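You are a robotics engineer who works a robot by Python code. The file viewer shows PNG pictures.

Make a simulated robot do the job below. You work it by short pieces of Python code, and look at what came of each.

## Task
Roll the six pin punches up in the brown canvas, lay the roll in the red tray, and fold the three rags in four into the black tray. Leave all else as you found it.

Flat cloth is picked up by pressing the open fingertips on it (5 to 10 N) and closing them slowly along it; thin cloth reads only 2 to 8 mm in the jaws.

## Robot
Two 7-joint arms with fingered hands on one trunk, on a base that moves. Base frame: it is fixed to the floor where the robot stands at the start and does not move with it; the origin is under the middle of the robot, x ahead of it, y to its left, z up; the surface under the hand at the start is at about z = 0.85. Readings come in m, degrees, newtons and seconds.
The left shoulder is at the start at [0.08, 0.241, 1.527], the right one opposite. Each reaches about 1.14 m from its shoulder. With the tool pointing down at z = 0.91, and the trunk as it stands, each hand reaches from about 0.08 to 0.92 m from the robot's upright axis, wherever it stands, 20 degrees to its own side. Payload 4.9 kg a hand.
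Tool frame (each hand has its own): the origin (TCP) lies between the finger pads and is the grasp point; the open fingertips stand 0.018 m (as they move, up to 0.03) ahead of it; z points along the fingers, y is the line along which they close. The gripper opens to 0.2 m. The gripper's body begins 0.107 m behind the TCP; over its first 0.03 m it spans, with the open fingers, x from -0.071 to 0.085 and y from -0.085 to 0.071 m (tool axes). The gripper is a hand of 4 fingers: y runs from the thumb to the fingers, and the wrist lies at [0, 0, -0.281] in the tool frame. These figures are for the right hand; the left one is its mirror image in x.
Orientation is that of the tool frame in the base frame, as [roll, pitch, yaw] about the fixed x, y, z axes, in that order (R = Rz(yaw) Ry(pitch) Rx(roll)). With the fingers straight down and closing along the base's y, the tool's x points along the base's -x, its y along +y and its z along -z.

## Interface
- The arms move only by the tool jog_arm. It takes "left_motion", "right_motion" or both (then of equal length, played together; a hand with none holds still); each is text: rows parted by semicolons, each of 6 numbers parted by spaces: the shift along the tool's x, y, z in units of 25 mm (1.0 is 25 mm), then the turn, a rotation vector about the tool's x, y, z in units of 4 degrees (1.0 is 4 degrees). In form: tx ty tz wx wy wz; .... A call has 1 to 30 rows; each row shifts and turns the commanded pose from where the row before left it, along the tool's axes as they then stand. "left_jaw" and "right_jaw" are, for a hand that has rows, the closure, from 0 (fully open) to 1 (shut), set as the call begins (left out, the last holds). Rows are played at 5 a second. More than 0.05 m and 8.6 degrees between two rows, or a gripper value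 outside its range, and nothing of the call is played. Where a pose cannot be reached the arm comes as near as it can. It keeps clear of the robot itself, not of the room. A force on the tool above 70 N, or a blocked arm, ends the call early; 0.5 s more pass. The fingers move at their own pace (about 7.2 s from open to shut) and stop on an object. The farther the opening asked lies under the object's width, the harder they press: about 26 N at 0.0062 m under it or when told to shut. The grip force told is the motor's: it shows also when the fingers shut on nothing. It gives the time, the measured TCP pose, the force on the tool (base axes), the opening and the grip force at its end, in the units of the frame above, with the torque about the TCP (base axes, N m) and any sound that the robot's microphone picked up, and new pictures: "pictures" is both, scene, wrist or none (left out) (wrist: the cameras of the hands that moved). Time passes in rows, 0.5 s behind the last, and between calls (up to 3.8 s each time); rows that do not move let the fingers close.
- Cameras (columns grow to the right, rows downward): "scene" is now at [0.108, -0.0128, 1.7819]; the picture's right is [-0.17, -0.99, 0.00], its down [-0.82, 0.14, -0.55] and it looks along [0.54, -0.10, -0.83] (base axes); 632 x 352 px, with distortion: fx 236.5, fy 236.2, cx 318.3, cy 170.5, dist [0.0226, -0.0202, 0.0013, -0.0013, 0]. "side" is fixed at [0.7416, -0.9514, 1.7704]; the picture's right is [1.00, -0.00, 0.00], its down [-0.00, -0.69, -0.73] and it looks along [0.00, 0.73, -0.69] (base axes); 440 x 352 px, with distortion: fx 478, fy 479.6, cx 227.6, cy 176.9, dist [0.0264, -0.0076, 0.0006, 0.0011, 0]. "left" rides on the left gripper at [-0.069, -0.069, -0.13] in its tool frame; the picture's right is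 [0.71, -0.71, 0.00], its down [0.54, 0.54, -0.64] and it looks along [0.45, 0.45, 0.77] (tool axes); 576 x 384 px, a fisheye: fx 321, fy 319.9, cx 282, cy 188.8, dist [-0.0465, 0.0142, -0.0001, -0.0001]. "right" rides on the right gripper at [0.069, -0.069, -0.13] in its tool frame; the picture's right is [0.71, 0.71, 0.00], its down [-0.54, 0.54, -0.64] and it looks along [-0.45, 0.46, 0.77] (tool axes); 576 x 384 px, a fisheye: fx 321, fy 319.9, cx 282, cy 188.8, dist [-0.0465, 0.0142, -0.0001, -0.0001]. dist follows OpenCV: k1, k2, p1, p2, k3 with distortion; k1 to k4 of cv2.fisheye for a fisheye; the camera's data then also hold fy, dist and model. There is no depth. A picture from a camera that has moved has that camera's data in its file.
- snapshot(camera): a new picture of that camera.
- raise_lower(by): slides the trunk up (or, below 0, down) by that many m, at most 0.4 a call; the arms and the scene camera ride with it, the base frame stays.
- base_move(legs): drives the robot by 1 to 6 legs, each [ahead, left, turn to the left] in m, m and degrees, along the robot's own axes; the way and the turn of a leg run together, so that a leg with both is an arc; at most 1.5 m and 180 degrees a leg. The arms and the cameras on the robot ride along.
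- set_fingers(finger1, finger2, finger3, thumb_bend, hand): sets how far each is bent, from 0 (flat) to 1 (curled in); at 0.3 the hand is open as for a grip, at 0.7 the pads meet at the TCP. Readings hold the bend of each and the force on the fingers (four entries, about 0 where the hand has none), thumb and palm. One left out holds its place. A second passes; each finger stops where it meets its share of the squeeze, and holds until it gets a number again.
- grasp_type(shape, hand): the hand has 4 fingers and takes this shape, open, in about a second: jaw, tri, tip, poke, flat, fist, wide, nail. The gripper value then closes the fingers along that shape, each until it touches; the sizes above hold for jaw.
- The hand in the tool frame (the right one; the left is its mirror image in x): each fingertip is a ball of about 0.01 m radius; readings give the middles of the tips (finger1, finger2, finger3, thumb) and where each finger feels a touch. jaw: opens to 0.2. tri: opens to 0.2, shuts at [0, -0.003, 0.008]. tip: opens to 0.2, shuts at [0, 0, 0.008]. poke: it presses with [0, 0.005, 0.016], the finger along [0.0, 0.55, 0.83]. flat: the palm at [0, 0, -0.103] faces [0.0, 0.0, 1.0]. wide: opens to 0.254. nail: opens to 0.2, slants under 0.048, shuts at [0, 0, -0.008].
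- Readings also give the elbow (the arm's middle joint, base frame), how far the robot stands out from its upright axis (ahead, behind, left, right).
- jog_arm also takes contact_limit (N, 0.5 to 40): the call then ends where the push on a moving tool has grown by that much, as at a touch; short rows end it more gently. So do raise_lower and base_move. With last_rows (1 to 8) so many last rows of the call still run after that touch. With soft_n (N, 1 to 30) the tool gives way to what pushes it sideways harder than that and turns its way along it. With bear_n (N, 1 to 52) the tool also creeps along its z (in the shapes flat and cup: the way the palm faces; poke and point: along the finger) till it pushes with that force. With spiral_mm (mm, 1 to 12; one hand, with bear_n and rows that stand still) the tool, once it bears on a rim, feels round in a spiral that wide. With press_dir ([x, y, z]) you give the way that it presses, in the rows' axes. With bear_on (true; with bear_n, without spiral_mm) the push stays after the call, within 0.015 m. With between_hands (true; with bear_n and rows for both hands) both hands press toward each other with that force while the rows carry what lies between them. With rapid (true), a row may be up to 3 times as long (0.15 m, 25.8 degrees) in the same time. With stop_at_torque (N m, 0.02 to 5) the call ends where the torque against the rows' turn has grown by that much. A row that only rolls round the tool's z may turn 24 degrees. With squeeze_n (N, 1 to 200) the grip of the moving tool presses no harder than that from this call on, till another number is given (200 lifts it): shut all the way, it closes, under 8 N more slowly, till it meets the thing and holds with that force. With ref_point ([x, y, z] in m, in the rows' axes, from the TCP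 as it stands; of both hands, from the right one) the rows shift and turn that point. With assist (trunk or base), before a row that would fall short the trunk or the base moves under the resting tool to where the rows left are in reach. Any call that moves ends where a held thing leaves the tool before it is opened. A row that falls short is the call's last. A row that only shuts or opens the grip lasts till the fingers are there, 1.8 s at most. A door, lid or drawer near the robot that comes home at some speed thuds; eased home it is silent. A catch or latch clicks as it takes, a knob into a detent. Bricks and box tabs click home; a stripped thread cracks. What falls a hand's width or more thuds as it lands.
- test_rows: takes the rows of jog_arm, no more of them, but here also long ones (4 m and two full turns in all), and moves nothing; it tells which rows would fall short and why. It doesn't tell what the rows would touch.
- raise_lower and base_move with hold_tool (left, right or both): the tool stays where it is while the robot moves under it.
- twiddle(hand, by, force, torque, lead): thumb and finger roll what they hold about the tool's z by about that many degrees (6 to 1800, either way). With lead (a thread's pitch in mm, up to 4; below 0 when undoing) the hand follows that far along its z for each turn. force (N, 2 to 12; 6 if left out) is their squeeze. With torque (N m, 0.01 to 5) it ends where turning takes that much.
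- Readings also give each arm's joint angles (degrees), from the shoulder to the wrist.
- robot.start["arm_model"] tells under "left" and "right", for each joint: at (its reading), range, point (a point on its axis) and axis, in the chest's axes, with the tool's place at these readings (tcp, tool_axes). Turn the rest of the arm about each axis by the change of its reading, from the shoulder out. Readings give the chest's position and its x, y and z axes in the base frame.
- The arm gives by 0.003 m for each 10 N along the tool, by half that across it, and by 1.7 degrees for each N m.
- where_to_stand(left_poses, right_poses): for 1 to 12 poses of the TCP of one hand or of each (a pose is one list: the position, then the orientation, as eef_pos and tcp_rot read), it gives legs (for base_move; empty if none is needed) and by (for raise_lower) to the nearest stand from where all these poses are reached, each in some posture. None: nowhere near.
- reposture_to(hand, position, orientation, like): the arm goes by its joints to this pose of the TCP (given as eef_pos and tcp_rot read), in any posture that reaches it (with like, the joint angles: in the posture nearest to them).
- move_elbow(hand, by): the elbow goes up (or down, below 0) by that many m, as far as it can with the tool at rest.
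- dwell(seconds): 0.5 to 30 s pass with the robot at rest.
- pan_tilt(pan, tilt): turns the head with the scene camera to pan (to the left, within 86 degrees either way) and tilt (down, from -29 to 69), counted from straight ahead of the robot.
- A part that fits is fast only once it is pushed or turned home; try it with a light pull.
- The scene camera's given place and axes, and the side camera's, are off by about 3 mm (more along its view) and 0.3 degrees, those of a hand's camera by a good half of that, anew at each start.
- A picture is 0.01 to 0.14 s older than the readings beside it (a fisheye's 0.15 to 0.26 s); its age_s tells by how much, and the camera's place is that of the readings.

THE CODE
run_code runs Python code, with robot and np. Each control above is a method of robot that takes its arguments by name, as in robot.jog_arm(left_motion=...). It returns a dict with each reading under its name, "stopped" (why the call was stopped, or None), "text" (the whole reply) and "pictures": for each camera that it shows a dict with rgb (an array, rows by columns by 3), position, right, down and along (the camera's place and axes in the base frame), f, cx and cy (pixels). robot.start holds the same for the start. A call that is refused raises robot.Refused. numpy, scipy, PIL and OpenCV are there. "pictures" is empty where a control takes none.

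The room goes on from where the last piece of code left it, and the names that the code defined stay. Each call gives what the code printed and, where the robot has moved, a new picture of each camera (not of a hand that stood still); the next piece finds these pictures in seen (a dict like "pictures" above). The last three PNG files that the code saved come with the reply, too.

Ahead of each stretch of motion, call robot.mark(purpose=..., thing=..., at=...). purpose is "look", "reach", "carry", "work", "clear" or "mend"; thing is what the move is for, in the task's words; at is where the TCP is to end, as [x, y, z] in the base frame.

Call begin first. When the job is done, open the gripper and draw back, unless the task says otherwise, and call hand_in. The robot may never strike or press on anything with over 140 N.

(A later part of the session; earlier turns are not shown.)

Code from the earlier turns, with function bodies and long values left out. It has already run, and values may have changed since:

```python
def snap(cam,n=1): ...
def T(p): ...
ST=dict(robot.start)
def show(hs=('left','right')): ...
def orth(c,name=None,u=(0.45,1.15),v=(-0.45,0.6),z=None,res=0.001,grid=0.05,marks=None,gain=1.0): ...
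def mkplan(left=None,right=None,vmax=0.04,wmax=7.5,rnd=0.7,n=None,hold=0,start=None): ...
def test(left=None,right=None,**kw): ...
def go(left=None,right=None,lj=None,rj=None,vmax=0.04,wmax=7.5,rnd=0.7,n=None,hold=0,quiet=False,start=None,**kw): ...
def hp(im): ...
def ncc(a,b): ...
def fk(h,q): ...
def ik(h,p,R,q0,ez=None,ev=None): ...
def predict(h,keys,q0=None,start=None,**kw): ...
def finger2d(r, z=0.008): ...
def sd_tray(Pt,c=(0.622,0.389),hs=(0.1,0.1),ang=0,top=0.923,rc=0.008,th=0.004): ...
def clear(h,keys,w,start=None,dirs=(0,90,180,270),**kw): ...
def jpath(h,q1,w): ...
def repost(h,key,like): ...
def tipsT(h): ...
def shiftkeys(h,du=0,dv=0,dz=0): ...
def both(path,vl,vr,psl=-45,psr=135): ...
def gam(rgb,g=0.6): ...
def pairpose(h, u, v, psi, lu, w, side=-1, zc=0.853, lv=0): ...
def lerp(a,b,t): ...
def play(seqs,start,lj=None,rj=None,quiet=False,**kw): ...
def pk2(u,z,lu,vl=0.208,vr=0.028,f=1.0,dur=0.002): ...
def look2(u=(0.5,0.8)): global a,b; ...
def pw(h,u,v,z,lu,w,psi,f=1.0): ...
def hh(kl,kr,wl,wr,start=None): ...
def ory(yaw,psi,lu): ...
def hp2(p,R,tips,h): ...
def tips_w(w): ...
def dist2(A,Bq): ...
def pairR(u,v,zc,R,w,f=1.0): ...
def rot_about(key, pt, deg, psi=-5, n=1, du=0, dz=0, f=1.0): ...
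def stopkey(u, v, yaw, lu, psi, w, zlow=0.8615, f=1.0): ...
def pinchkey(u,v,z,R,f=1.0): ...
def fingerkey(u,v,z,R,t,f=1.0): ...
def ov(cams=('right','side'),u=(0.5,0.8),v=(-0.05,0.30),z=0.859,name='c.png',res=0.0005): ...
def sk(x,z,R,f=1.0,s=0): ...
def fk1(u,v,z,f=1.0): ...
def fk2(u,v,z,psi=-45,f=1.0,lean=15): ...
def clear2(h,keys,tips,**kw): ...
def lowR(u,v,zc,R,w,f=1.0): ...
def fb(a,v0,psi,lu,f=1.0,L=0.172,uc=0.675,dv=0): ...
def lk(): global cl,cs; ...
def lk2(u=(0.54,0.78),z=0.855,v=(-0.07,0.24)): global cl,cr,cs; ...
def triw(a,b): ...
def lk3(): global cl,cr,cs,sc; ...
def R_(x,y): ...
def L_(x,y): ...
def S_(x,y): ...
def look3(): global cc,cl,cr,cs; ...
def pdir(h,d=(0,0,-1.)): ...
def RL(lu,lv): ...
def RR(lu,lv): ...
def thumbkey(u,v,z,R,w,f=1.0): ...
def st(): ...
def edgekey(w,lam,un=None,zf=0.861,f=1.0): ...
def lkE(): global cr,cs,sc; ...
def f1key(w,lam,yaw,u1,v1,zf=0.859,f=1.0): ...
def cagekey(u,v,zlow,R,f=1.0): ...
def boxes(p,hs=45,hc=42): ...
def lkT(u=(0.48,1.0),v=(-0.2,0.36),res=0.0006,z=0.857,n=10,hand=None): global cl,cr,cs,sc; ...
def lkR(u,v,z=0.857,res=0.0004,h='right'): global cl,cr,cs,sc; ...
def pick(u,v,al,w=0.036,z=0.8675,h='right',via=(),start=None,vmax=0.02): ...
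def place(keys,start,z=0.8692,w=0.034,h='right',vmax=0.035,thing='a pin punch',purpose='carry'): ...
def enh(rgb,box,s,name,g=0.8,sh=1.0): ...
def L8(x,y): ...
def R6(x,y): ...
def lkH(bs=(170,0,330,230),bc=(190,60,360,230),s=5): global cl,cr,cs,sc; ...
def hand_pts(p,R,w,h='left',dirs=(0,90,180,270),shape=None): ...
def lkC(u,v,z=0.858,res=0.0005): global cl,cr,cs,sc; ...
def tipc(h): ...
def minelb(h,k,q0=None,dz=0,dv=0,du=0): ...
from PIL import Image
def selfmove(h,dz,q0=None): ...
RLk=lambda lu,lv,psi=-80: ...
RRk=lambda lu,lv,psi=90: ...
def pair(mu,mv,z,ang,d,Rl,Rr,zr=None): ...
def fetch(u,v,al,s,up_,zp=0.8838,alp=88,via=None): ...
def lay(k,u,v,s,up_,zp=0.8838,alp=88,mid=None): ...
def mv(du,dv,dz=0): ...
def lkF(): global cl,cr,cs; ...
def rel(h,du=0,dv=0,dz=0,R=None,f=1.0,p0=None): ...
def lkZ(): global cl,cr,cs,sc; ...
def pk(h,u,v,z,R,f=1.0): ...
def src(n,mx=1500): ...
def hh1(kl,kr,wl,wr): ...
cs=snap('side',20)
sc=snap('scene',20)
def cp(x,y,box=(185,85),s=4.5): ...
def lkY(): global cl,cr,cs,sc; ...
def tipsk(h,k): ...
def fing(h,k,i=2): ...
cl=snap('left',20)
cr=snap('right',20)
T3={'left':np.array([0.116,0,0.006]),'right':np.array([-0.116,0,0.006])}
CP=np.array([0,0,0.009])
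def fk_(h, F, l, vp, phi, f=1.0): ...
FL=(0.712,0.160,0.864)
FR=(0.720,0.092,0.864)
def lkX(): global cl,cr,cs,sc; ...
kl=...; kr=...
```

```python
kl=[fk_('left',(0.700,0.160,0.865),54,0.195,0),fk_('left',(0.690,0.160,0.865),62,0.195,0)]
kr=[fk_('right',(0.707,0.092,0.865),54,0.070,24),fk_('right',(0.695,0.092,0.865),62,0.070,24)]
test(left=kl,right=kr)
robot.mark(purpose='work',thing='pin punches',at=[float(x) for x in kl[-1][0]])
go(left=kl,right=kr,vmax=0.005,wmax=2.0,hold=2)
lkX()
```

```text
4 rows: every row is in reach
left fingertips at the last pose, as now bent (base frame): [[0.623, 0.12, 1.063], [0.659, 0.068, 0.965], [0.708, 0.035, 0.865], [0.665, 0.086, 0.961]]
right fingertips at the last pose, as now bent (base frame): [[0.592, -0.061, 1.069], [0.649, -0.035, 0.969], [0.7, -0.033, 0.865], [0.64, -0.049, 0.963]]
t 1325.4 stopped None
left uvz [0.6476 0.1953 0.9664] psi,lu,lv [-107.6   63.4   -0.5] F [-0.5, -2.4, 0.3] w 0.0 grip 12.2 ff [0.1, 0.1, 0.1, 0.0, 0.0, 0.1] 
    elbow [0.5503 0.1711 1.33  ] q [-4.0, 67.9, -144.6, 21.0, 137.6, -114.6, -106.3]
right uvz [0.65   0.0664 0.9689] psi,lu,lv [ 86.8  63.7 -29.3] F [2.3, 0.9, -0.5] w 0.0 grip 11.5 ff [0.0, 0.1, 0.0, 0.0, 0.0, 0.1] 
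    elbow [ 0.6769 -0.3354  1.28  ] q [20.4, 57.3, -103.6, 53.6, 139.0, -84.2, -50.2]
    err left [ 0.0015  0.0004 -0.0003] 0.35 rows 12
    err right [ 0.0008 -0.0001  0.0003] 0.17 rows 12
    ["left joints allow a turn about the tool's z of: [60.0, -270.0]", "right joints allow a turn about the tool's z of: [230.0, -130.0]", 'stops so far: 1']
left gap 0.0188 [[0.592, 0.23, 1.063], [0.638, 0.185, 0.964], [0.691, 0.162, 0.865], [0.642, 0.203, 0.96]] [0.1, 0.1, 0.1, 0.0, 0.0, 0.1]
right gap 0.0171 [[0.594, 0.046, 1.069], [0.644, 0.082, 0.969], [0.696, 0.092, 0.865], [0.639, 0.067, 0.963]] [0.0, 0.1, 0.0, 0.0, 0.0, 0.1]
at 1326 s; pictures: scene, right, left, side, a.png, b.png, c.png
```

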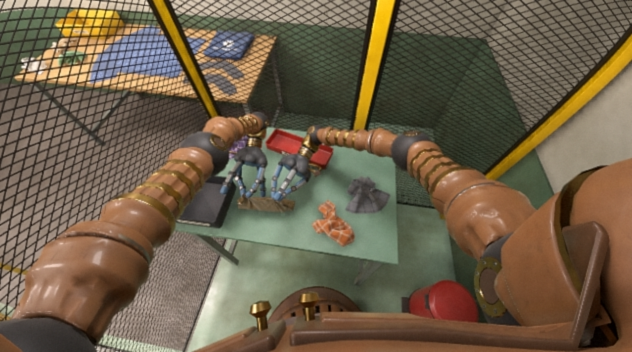

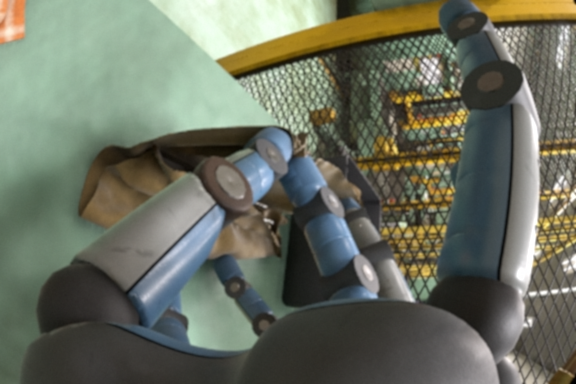

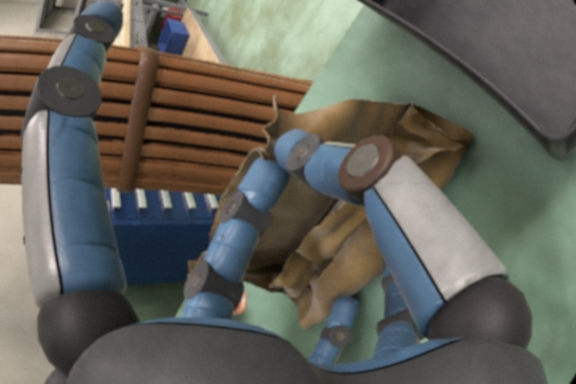

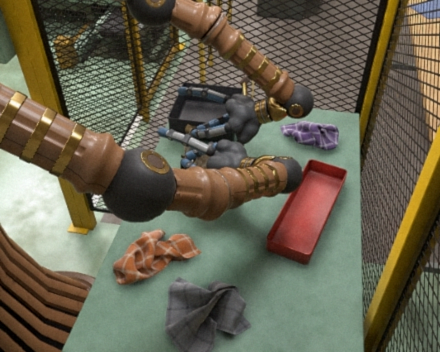

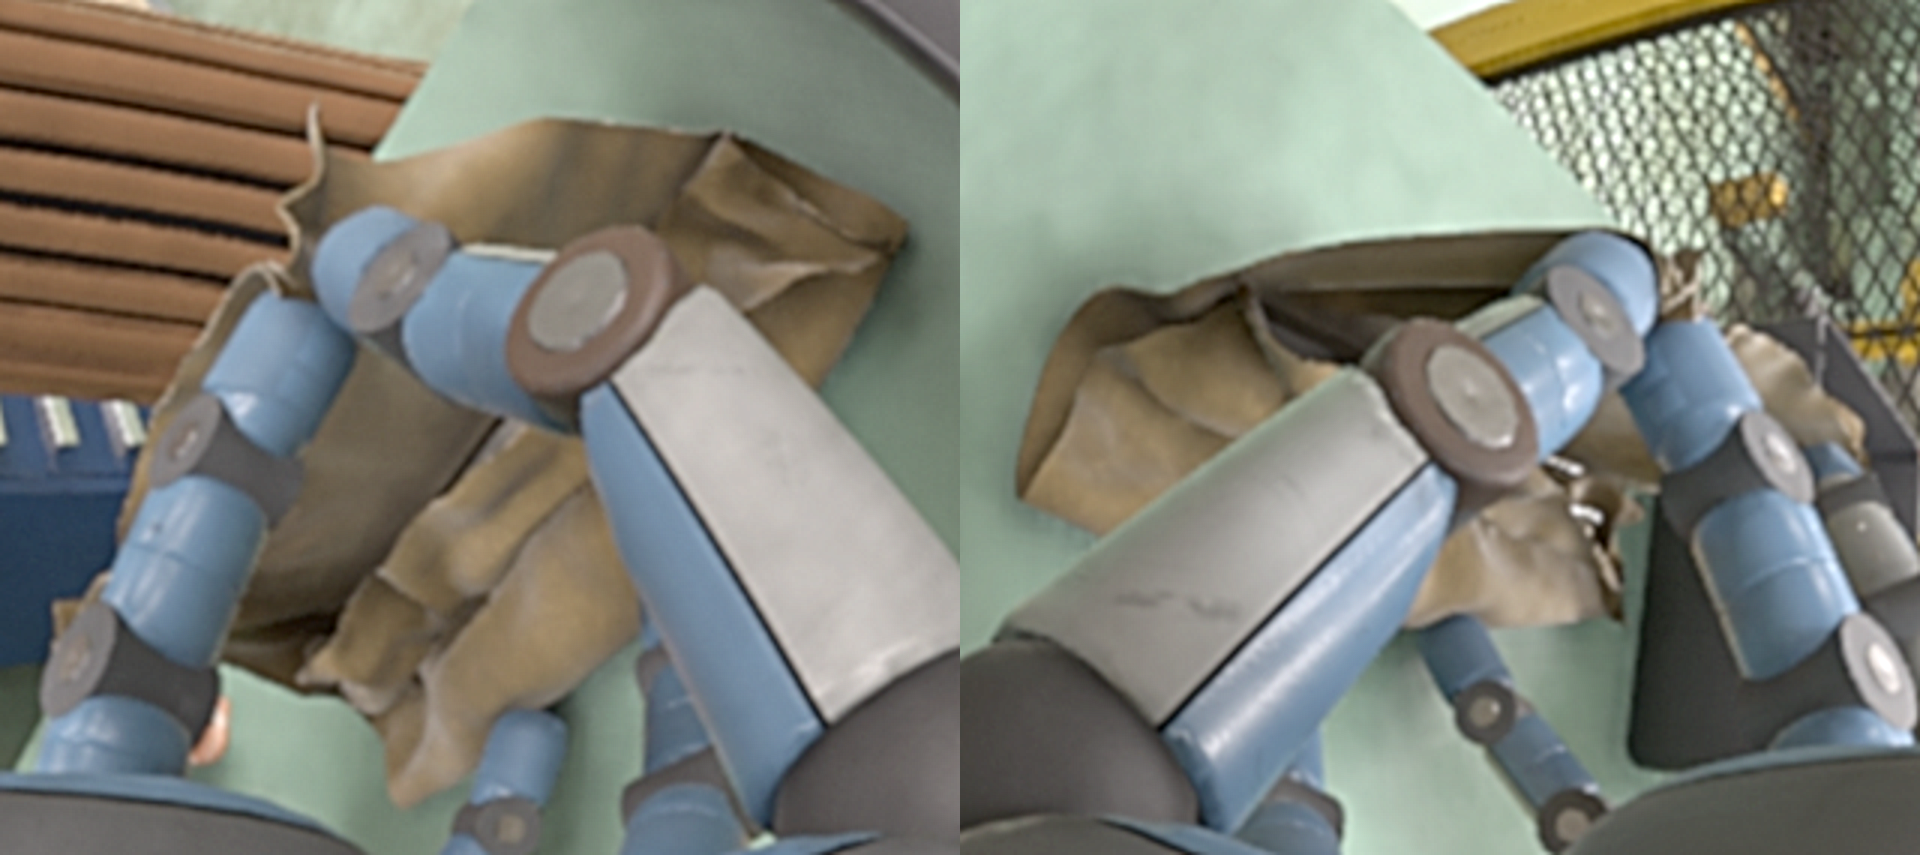

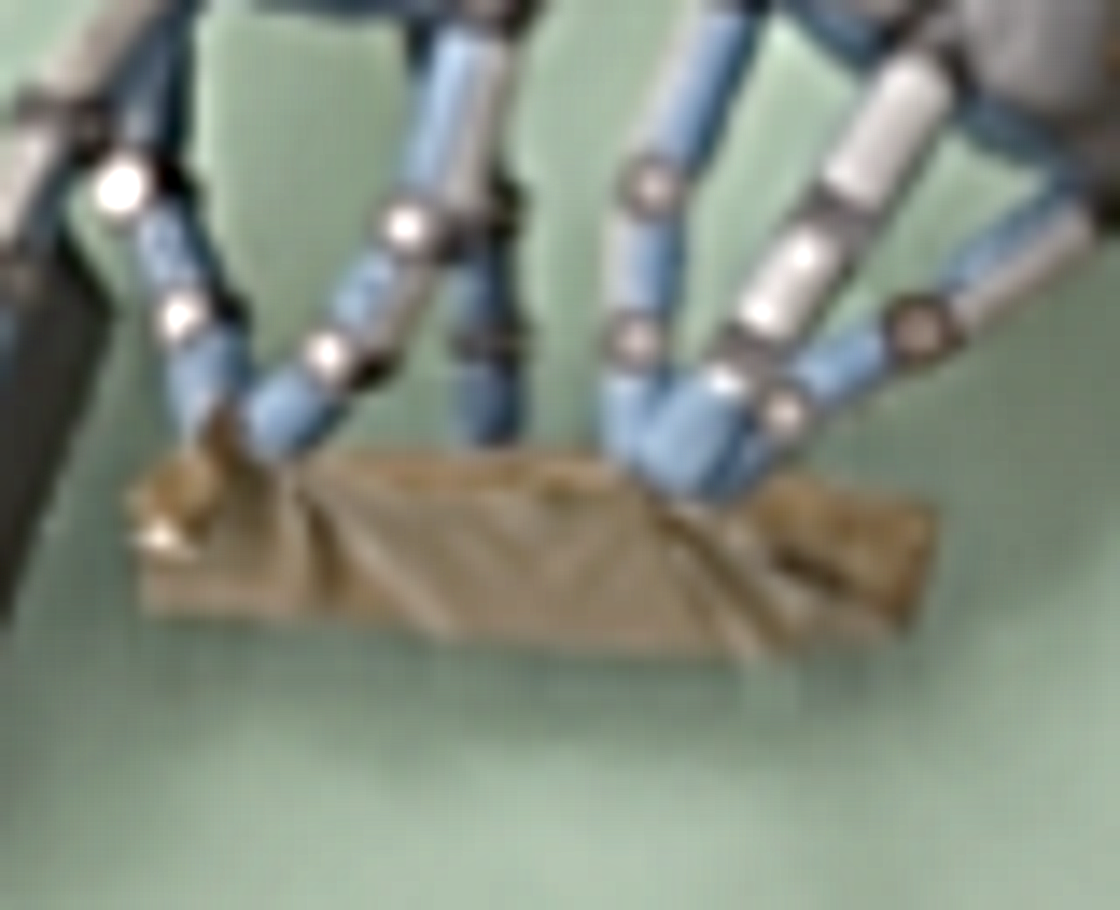

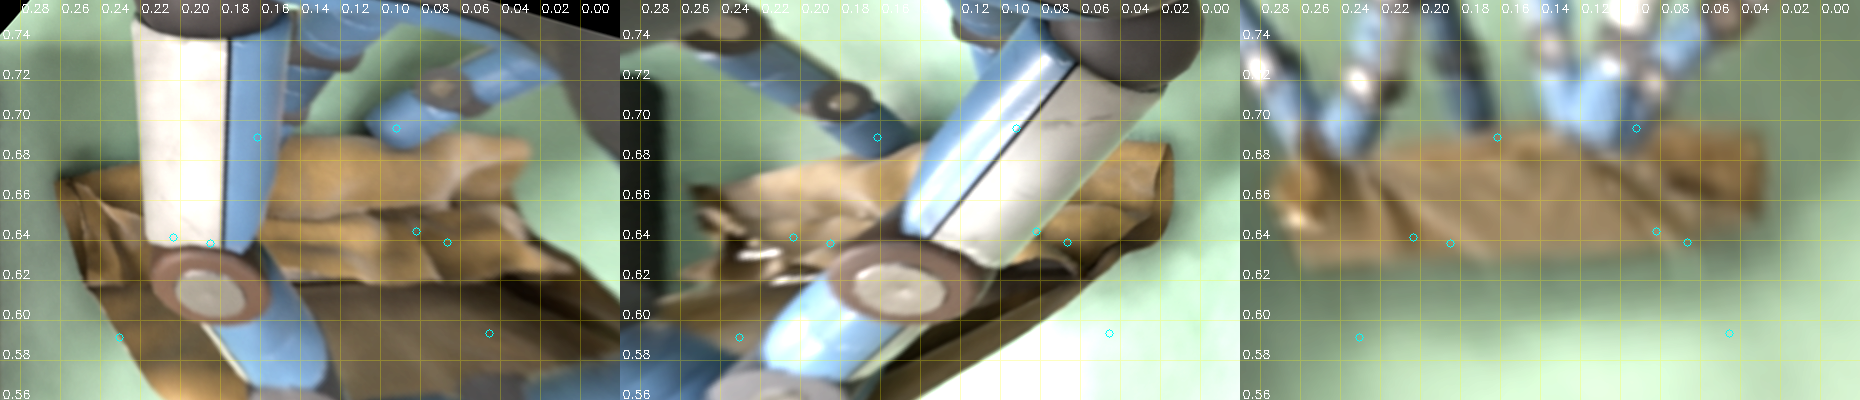

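```python
for du,l in ((-0.02,66),(-0.03,68),(-0.04,70)):
    kl=[fk_('left',(0.690+du/2,0.160,0.866),(62+l)/2,0.195,0),fk_('left',(0.690+du,0.160,0.867),l,0.194,0)]
    kr=[fk_('right',(0.695+du/2,0.092,0.866),(62+l)/2,0.070,24),fk_('right',(0.694+du,0.092,0.867),l,0.071,24)]
    print(du,l);test(left=kl,right=kr)
hh(kl,kr,0.0,0.0)
```

```text
-0.02 66
3 rows: every row is in reach
left fingertips at the last pose, as now bent (base frame): [[0.614, 0.12, 1.073], [0.645, 0.069, 0.971], [0.686, 0.038, 0.869], [0.65, 0.087, 0.967]]
right fingertips at the last pose, as now bent (base frame): [[0.585, -0.057, 1.078], [0.634, -0.031, 0.974], [0.679, -0.029, 0.867], [0.626, -0.045, 0.969]]
-0.03 68
3 rows: left hand would fall short: row 2 (row 2: joint 3, 6 at its end (1 is at the shoulder); short by 0.008 m and 3.0 degrees; the last pose is in reach with the trunk moved by -0.15 m; with assist the robot looks for a place from which the rows are in reach)
left fingertips at the last pose, as now bent (base frame): [[0.611, 0.121, 1.075], [0.638, 0.07, 0.973], [0.676, 0.04, 0.869], [0.644, 0.088, 0.969]]
right fingertips at the last pose, as now bent (base frame): [[0.583, -0.057, 1.081], [0.628, -0.03, 0.975], [0.669, -0.028, 0.867], [0.619, -0.044, 0.971]]
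-0.04 70
3 rows: left hand would fall short: row 2 (row 2: joint 3, 6 at its end (1 is at the shoulder); short by 0.011 m and 4.0 degrees; the last pose is in reach with the trunk moved by -0.15 m; with assist the robot looks for a place from which the rows are in reach)
left fingertips at the last pose, as now bent (base frame): [[0.608, 0.121, 1.078], [0.632, 0.072, 0.974], [0.666, 0.042, 0.869], [0.637, 0.089, 0.97]]
right fingertips at the last pose, as now bent (base frame): [[0.58, -0.057, 1.083], [0.622, -0.029, 0.977], [0.659, -0.026, 0.867], [0.613, -0.043, 0.973]]
hand-hand mm [14. 13. 12.]
at 1326 s; pictures: scene, side
```

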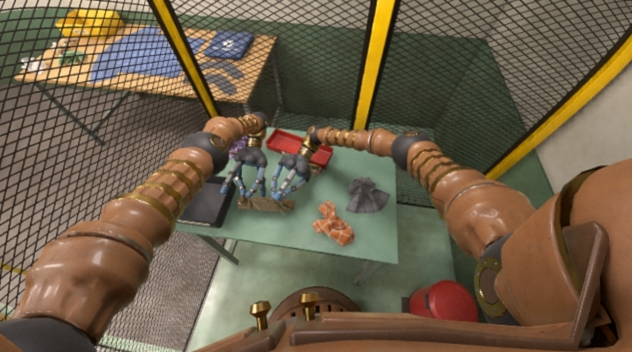

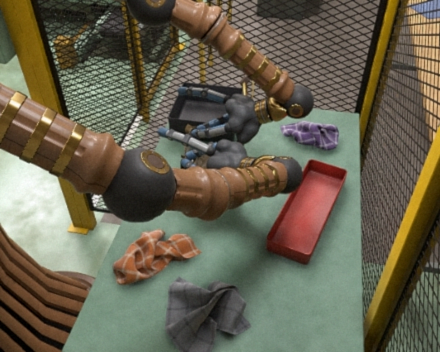

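```python
kl=[fk_('left',(0.680,0.160,0.866),64,0.195,0),fk_('left',(0.672,0.160,0.867),66,0.194,0)]
kr=[fk_('right',(0.684,0.092,0.866),65,0.070,24),fk_('right',(0.674,0.092,0.867),68,0.071,24)]
hh(kl,kr,0,0)
robot.mark(purpose='work',thing='pin punches',at=[float(x) for x in kl[-1][0]])
go(left=kl,right=kr,vmax=0.004,wmax=1.5,hold=2)
lkX()
```

```text
hand-hand mm [14. 13. 13.]
t 1327.9 stopped None
left uvz [0.6331 0.1946 0.9728] psi,lu,lv [-107.8   65.7   -0.8] F [0.8, -1.6, 1.1] w 0.0 grip 12.2 ff [0.1, 0.0, 0.1, 0.0, 0.1, 0.1] 
    elbow [0.5549 0.1903 1.347 ] q [-1.7, 70.4, -145.2, 28.8, 138.3, -113.5, -103.4]
right uvz [0.6391 0.0683 0.9752] psi,lu,lv [ 84.3  69.2 -31. ] F [2.6, 0.9, -1.1] w 0.0 grip 11.2 ff [0.0, 0.0, 0.1, 0.0, 0.0, 0.0] 
    elbow [ 0.6629 -0.3257  1.261 ] q [18.9, 54.2, -99.4, 49.7, 139.5, -89.6, -48.2]
    err left [-0.0021  0.0007  0.001 ] 1.65 rows 8
    err right [-0.0001  0.0008  0.0001] 0.36 rows 8
    ["left joints allow a turn about the tool's z of: [60.0, -270.0]", "right joints allow a turn about the tool's z of: [230.0, -130.0]", 'stops so far: 1']
left gap 0.0188 [[0.581, 0.23, 1.071], [0.624, 0.184, 0.971], [0.672, 0.16, 0.869], [0.627, 0.203, 0.967]] [0.1, 0.0, 0.1, 0.0, 0.1, 0.1]
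right gap 0.0182 [[0.594, 0.048, 1.081], [0.634, 0.084, 0.975], [0.673, 0.093, 0.867], [0.628, 0.067, 0.971]] [0.0, 0.0, 0.1, 0.0, 0.0, 0.0]
at 1328 s; pictures: scene, right, left, side, a.png, b.png, c.png
```

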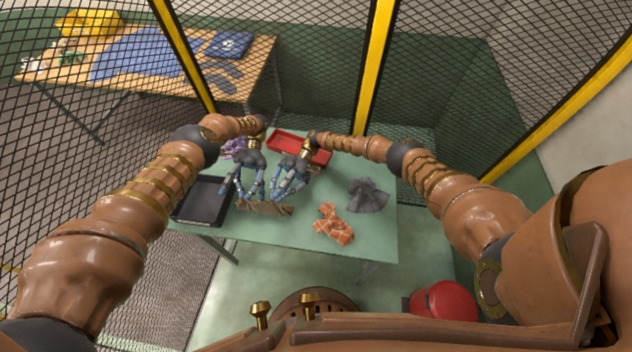

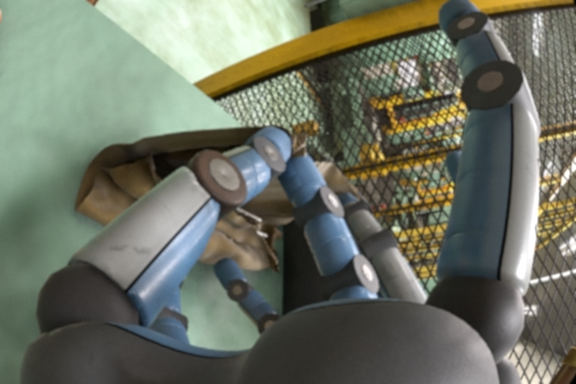

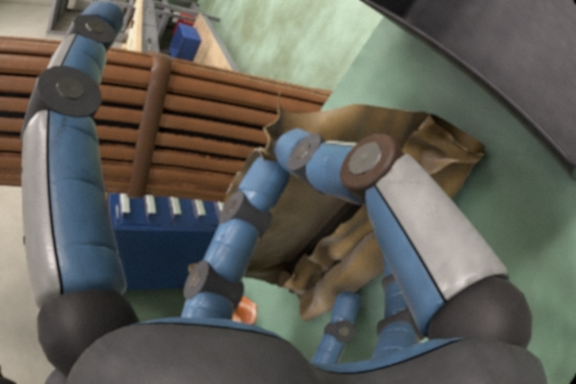

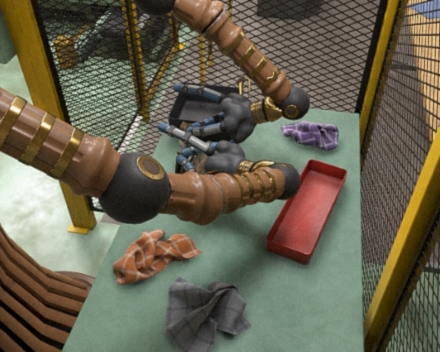

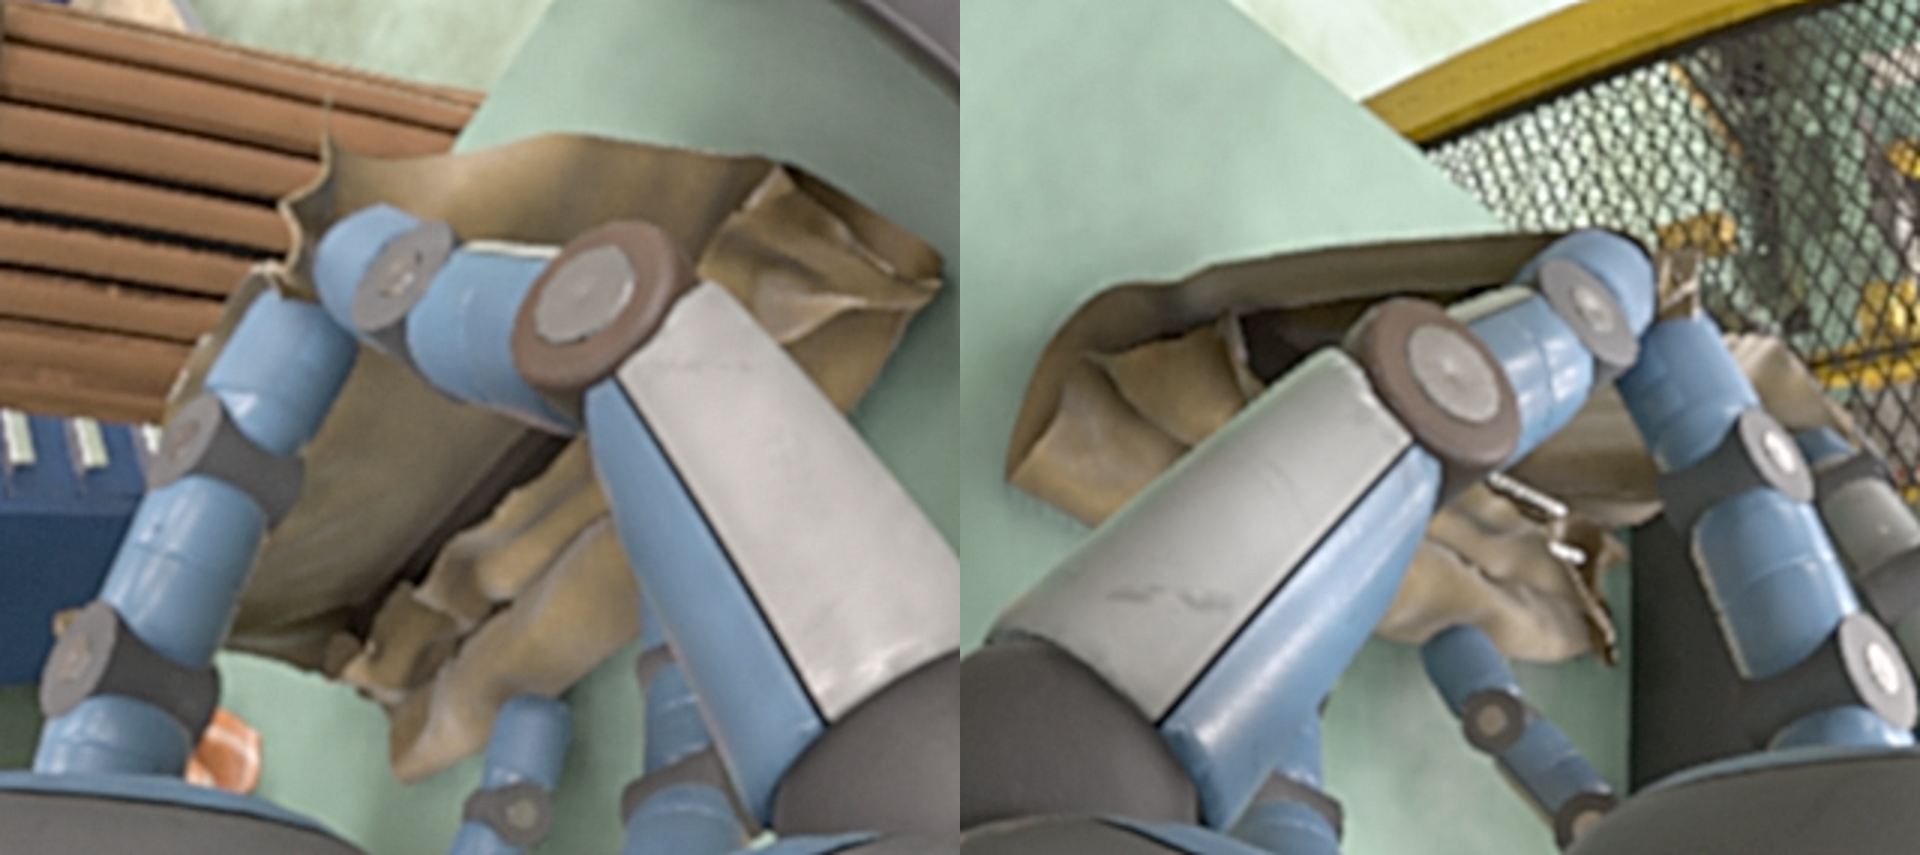

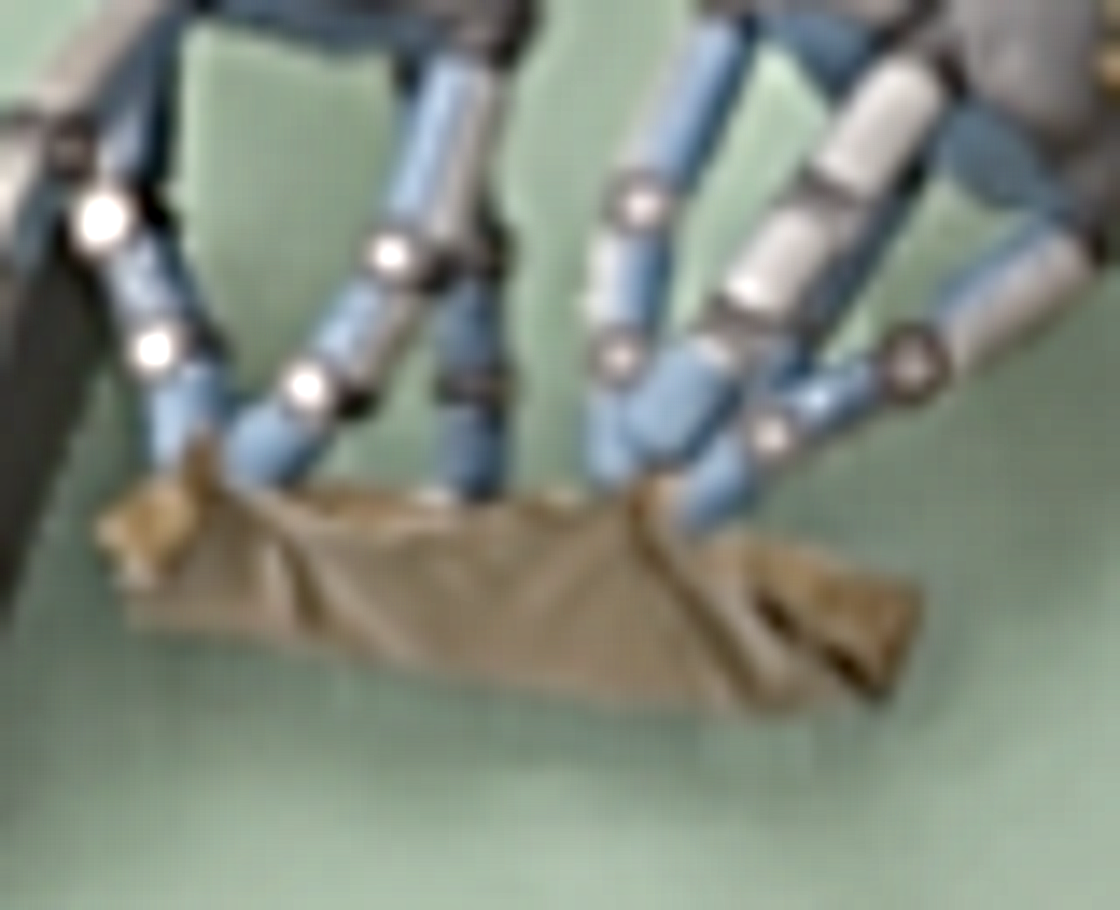

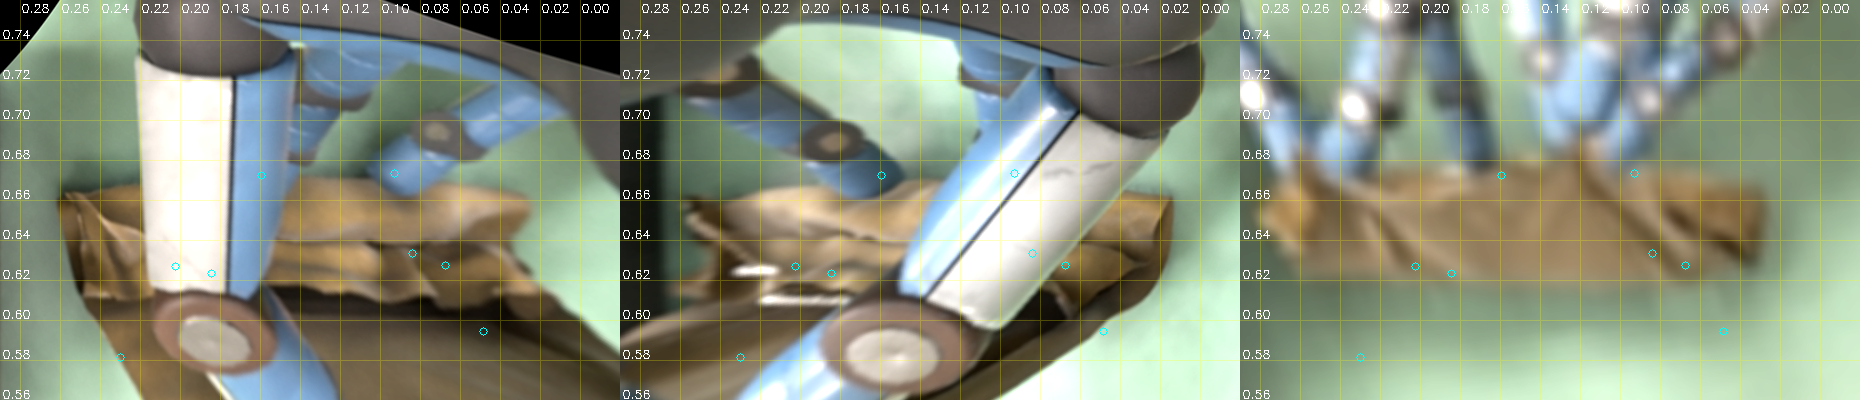

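```python
def fp_(h,up_,vp,zp,l,vF,phi,f=1.0):
    L=np.linalg.norm(T3[h]-CP);q=np.sqrt(L*L-(vp-vF)**2)
    return fk_(h,(up_+q*np.cos(np.radians(l)),vF,zp-q*np.sin(np.radians(l))),l,vp,phi,f)
arc=[(0.643,0.962,56),(0.665,0.947,43),(0.686,0.918,25),(0.695,0.888,10),(0.692,0.868,1)]
vFl=(0.162,0.168,0.176,0.184,0.190);vFr=(0.090,0.086,0.080,0.075,0.072)
kl=[fp_('left',u-0.002,0.196,z,l,vf,0) for (u,z,l),vf in zip(arc,vFl)]
kr=[fp_('right',u+0.001,0.069,z+0.003,l,vf,24) for (u,z,l),vf in zip(arc,vFr)]
hh(kl,kr,0,0);clear('left',kl,0.0);predict('left',kl);predict('right',kr);test(left=kl,right=kr)
pl=mkplan(kl,kr,vmax=0.01,wmax=4)
print(np.round([T(p+R.apply(T3['left']))[2] for p,R in pl['left'][1]],3))
print(np.round([T(p+R.apply(T3['right']))[2] for p,R in pl['right'][1]],3))
```

```text
hand-hand mm [15. 15. 15. 15. 15. 15. 14. 14. 14. 13. 13.]
left clearance mm black,red,table,lfence,bfence [ 22.2  85.8  -9.3 262.8 186.4] at rows [10  8  0  1  0]
left pred elbow v range 0.1895 0.3424 end [0.5325 0.3424 1.5062] q [  18.   92. -148.   90.   97.  -34.  -44.] maxerr 0.0
right pred elbow v range -0.4092 -0.3255 end [ 0.7104 -0.4092  1.3406] q [  30.   68. -122.   95.   63.  -39.    4.] maxerr 0.0
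11 rows: every row is in reach
left fingertips at the last pose, as now bent (base frame): [[0.602, 0.096, 0.875], [0.713, 0.059, 0.867], [0.827, 0.043, 0.864], [0.716, 0.077, 0.867]]
right fingertips at the last pose, as now bent (base frame): [[0.579, -0.041, 0.878], [0.697, -0.045, 0.874], [0.808, -0.074, 0.869], [0.693, -0.061, 0.867]]
[0.869 0.869 0.87  0.87  0.87  0.87  0.87  0.869 0.869 0.869 0.869 0.869
 0.869 0.868 0.868 0.868 0.867 0.866 0.866]
[0.867 0.868 0.869 0.87  0.87  0.871 0.871 0.871 0.871 0.871 0.872 0.872
 0.872 0.871 0.871 0.87  0.87  0.869 0.869]
at 1328 s; pictures: scene, side
```

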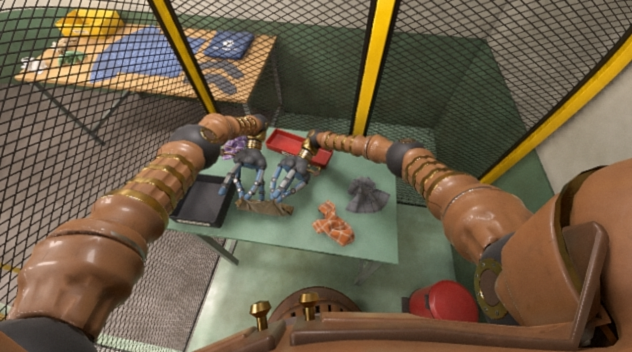

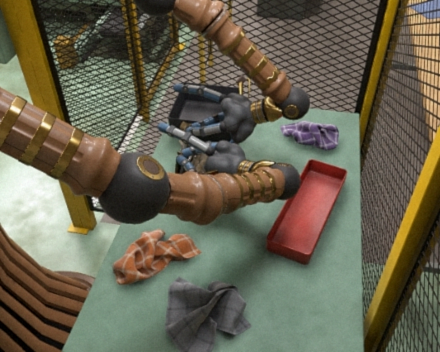

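```python
import time, inspect
show()
for k in kl: print('L',np.round(T(k[0]),3))
for k in kr: print('R',np.round(T(k[0]),3))
lkY()
```

```text
t 1327.9 stopped None
left uvz [0.6331 0.1946 0.9728] psi,lu,lv [-107.8   65.7   -0.8] F [0.8, -1.6, 1.1] w 0.0 grip 12.2 ff [0.1, 0.0, 0.1, 0.0, 0.1, 0.1] 
    elbow [0.5549 0.1903 1.347 ] q [-1.7, 70.4, -145.2, 28.8, 138.3, -113.5, -103.4]
right uvz [0.6391 0.0683 0.9752] psi,lu,lv [ 84.3  69.2 -31. ] F [2.6, 0.9, -1.1] w 0.0 grip 11.2 ff [0.0, 0.0, 0.1, 0.0, 0.0, 0.0] 
    elbow [ 0.6629 -0.3257  1.261 ] q [18.9, 54.2, -99.4, 49.7, 139.5, -89.6, -48.2]
L [0.649 0.196 0.967]
L [0.669 0.196 0.953]
L [0.688 0.196 0.926]
L [0.695 0.196 0.897]
L [0.69  0.196 0.877]
R [0.651 0.066 0.969]
R [0.672 0.065 0.956]
R [0.691 0.065 0.928]
R [0.698 0.065 0.899]
R [0.694 0.065 0.879]
at 1328 s; pictures: a.png, b.png, c.png
```

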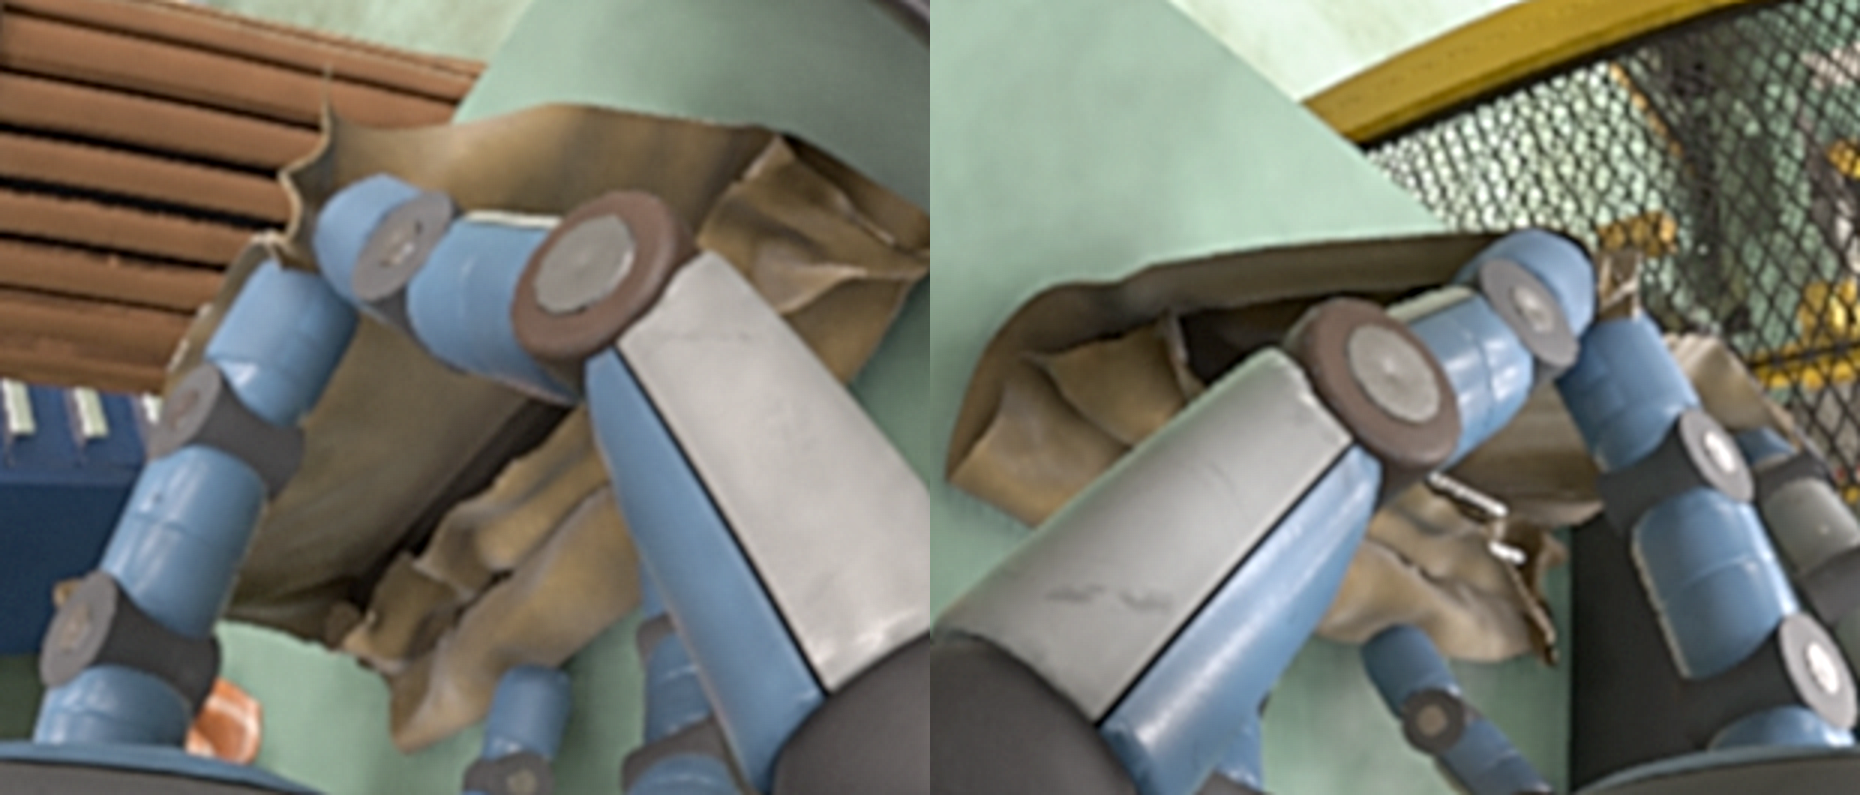

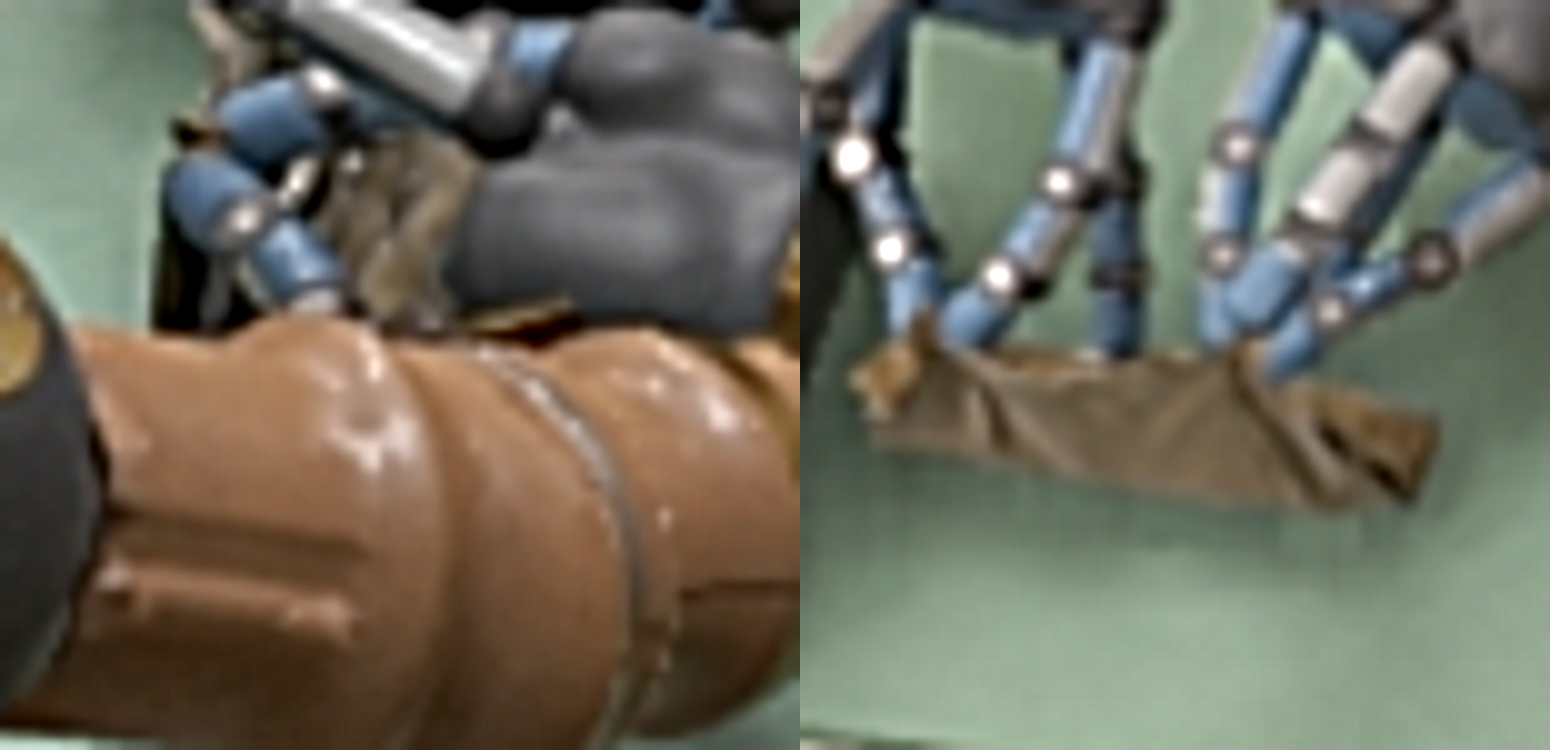

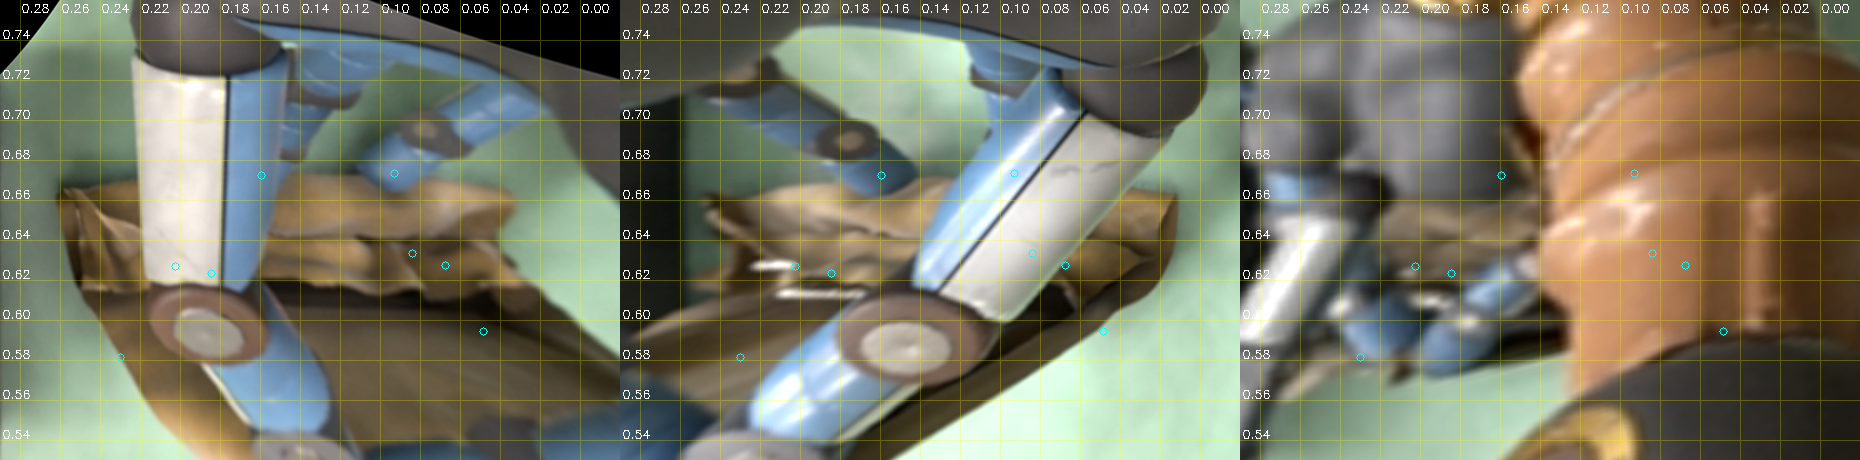

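```python
robot.mark(purpose='work',thing='brown canvas',at=[float(x) for x in kl[-1][0]])
go(left=kl,right=kr,vmax=0.01,wmax=4,hold=2)
print(tipsT('left'),tipsT('right'))
lkY()
```

```text
t 1333.1 stopped None
left uvz [0.6905 0.196  0.876 ] psi,lu,lv [-93.    2.8  -0.2] F [0.3, -0.6, 2.1] w 0.0 grip 11.5 ff [0.0, 0.0, 0.0, 0.1, 0.0, 0.0] 
    elbow [0.4603 0.4089 1.422 ] q [31.8, 79.4, -128.9, 90.6, 78.2, -53.9, -45.0]
right uvz [0.6929 0.065  0.8801] psi,lu,lv [ 91.7   3.2 -23.6] F [2.4, -0.8, -3.1] w 0.0 grip 11.8 ff [0.0, 0.0, 0.0, 0.0, 0.0, 0.1] 
    elbow [ 0.7278 -0.3861  1.381 ] q [25.9, 73.9, -127.3, 95.9, 63.5, -32.7, 11.0]
    err left [ 0.0001  0.     -0.001 ] 0.34 rows 21
    err right [-0.0005 -0.0003  0.0009] 0.35 rows 21
    ["left joints allow a turn about the tool's z of: [120.0, -260.0]", "right joints allow a turn about the tool's z of: [210.0, -210.0]", 'stops so far: 1']
[array([0.5738, 0.2024, 0.8746]), array([0.6908, 0.1856, 0.8666]), array([0.8044, 0.1905, 0.8642]), array([0.691 , 0.2044, 0.8676])] [array([0.5764, 0.0633, 0.8797]), array([0.6931, 0.0807, 0.875 ]), array([0.8086, 0.072 , 0.8696]), array([0.693 , 0.0642, 0.8679])]
at 1333 s; pictures: scene, right, left, side, a.png, b.png, c.png
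```

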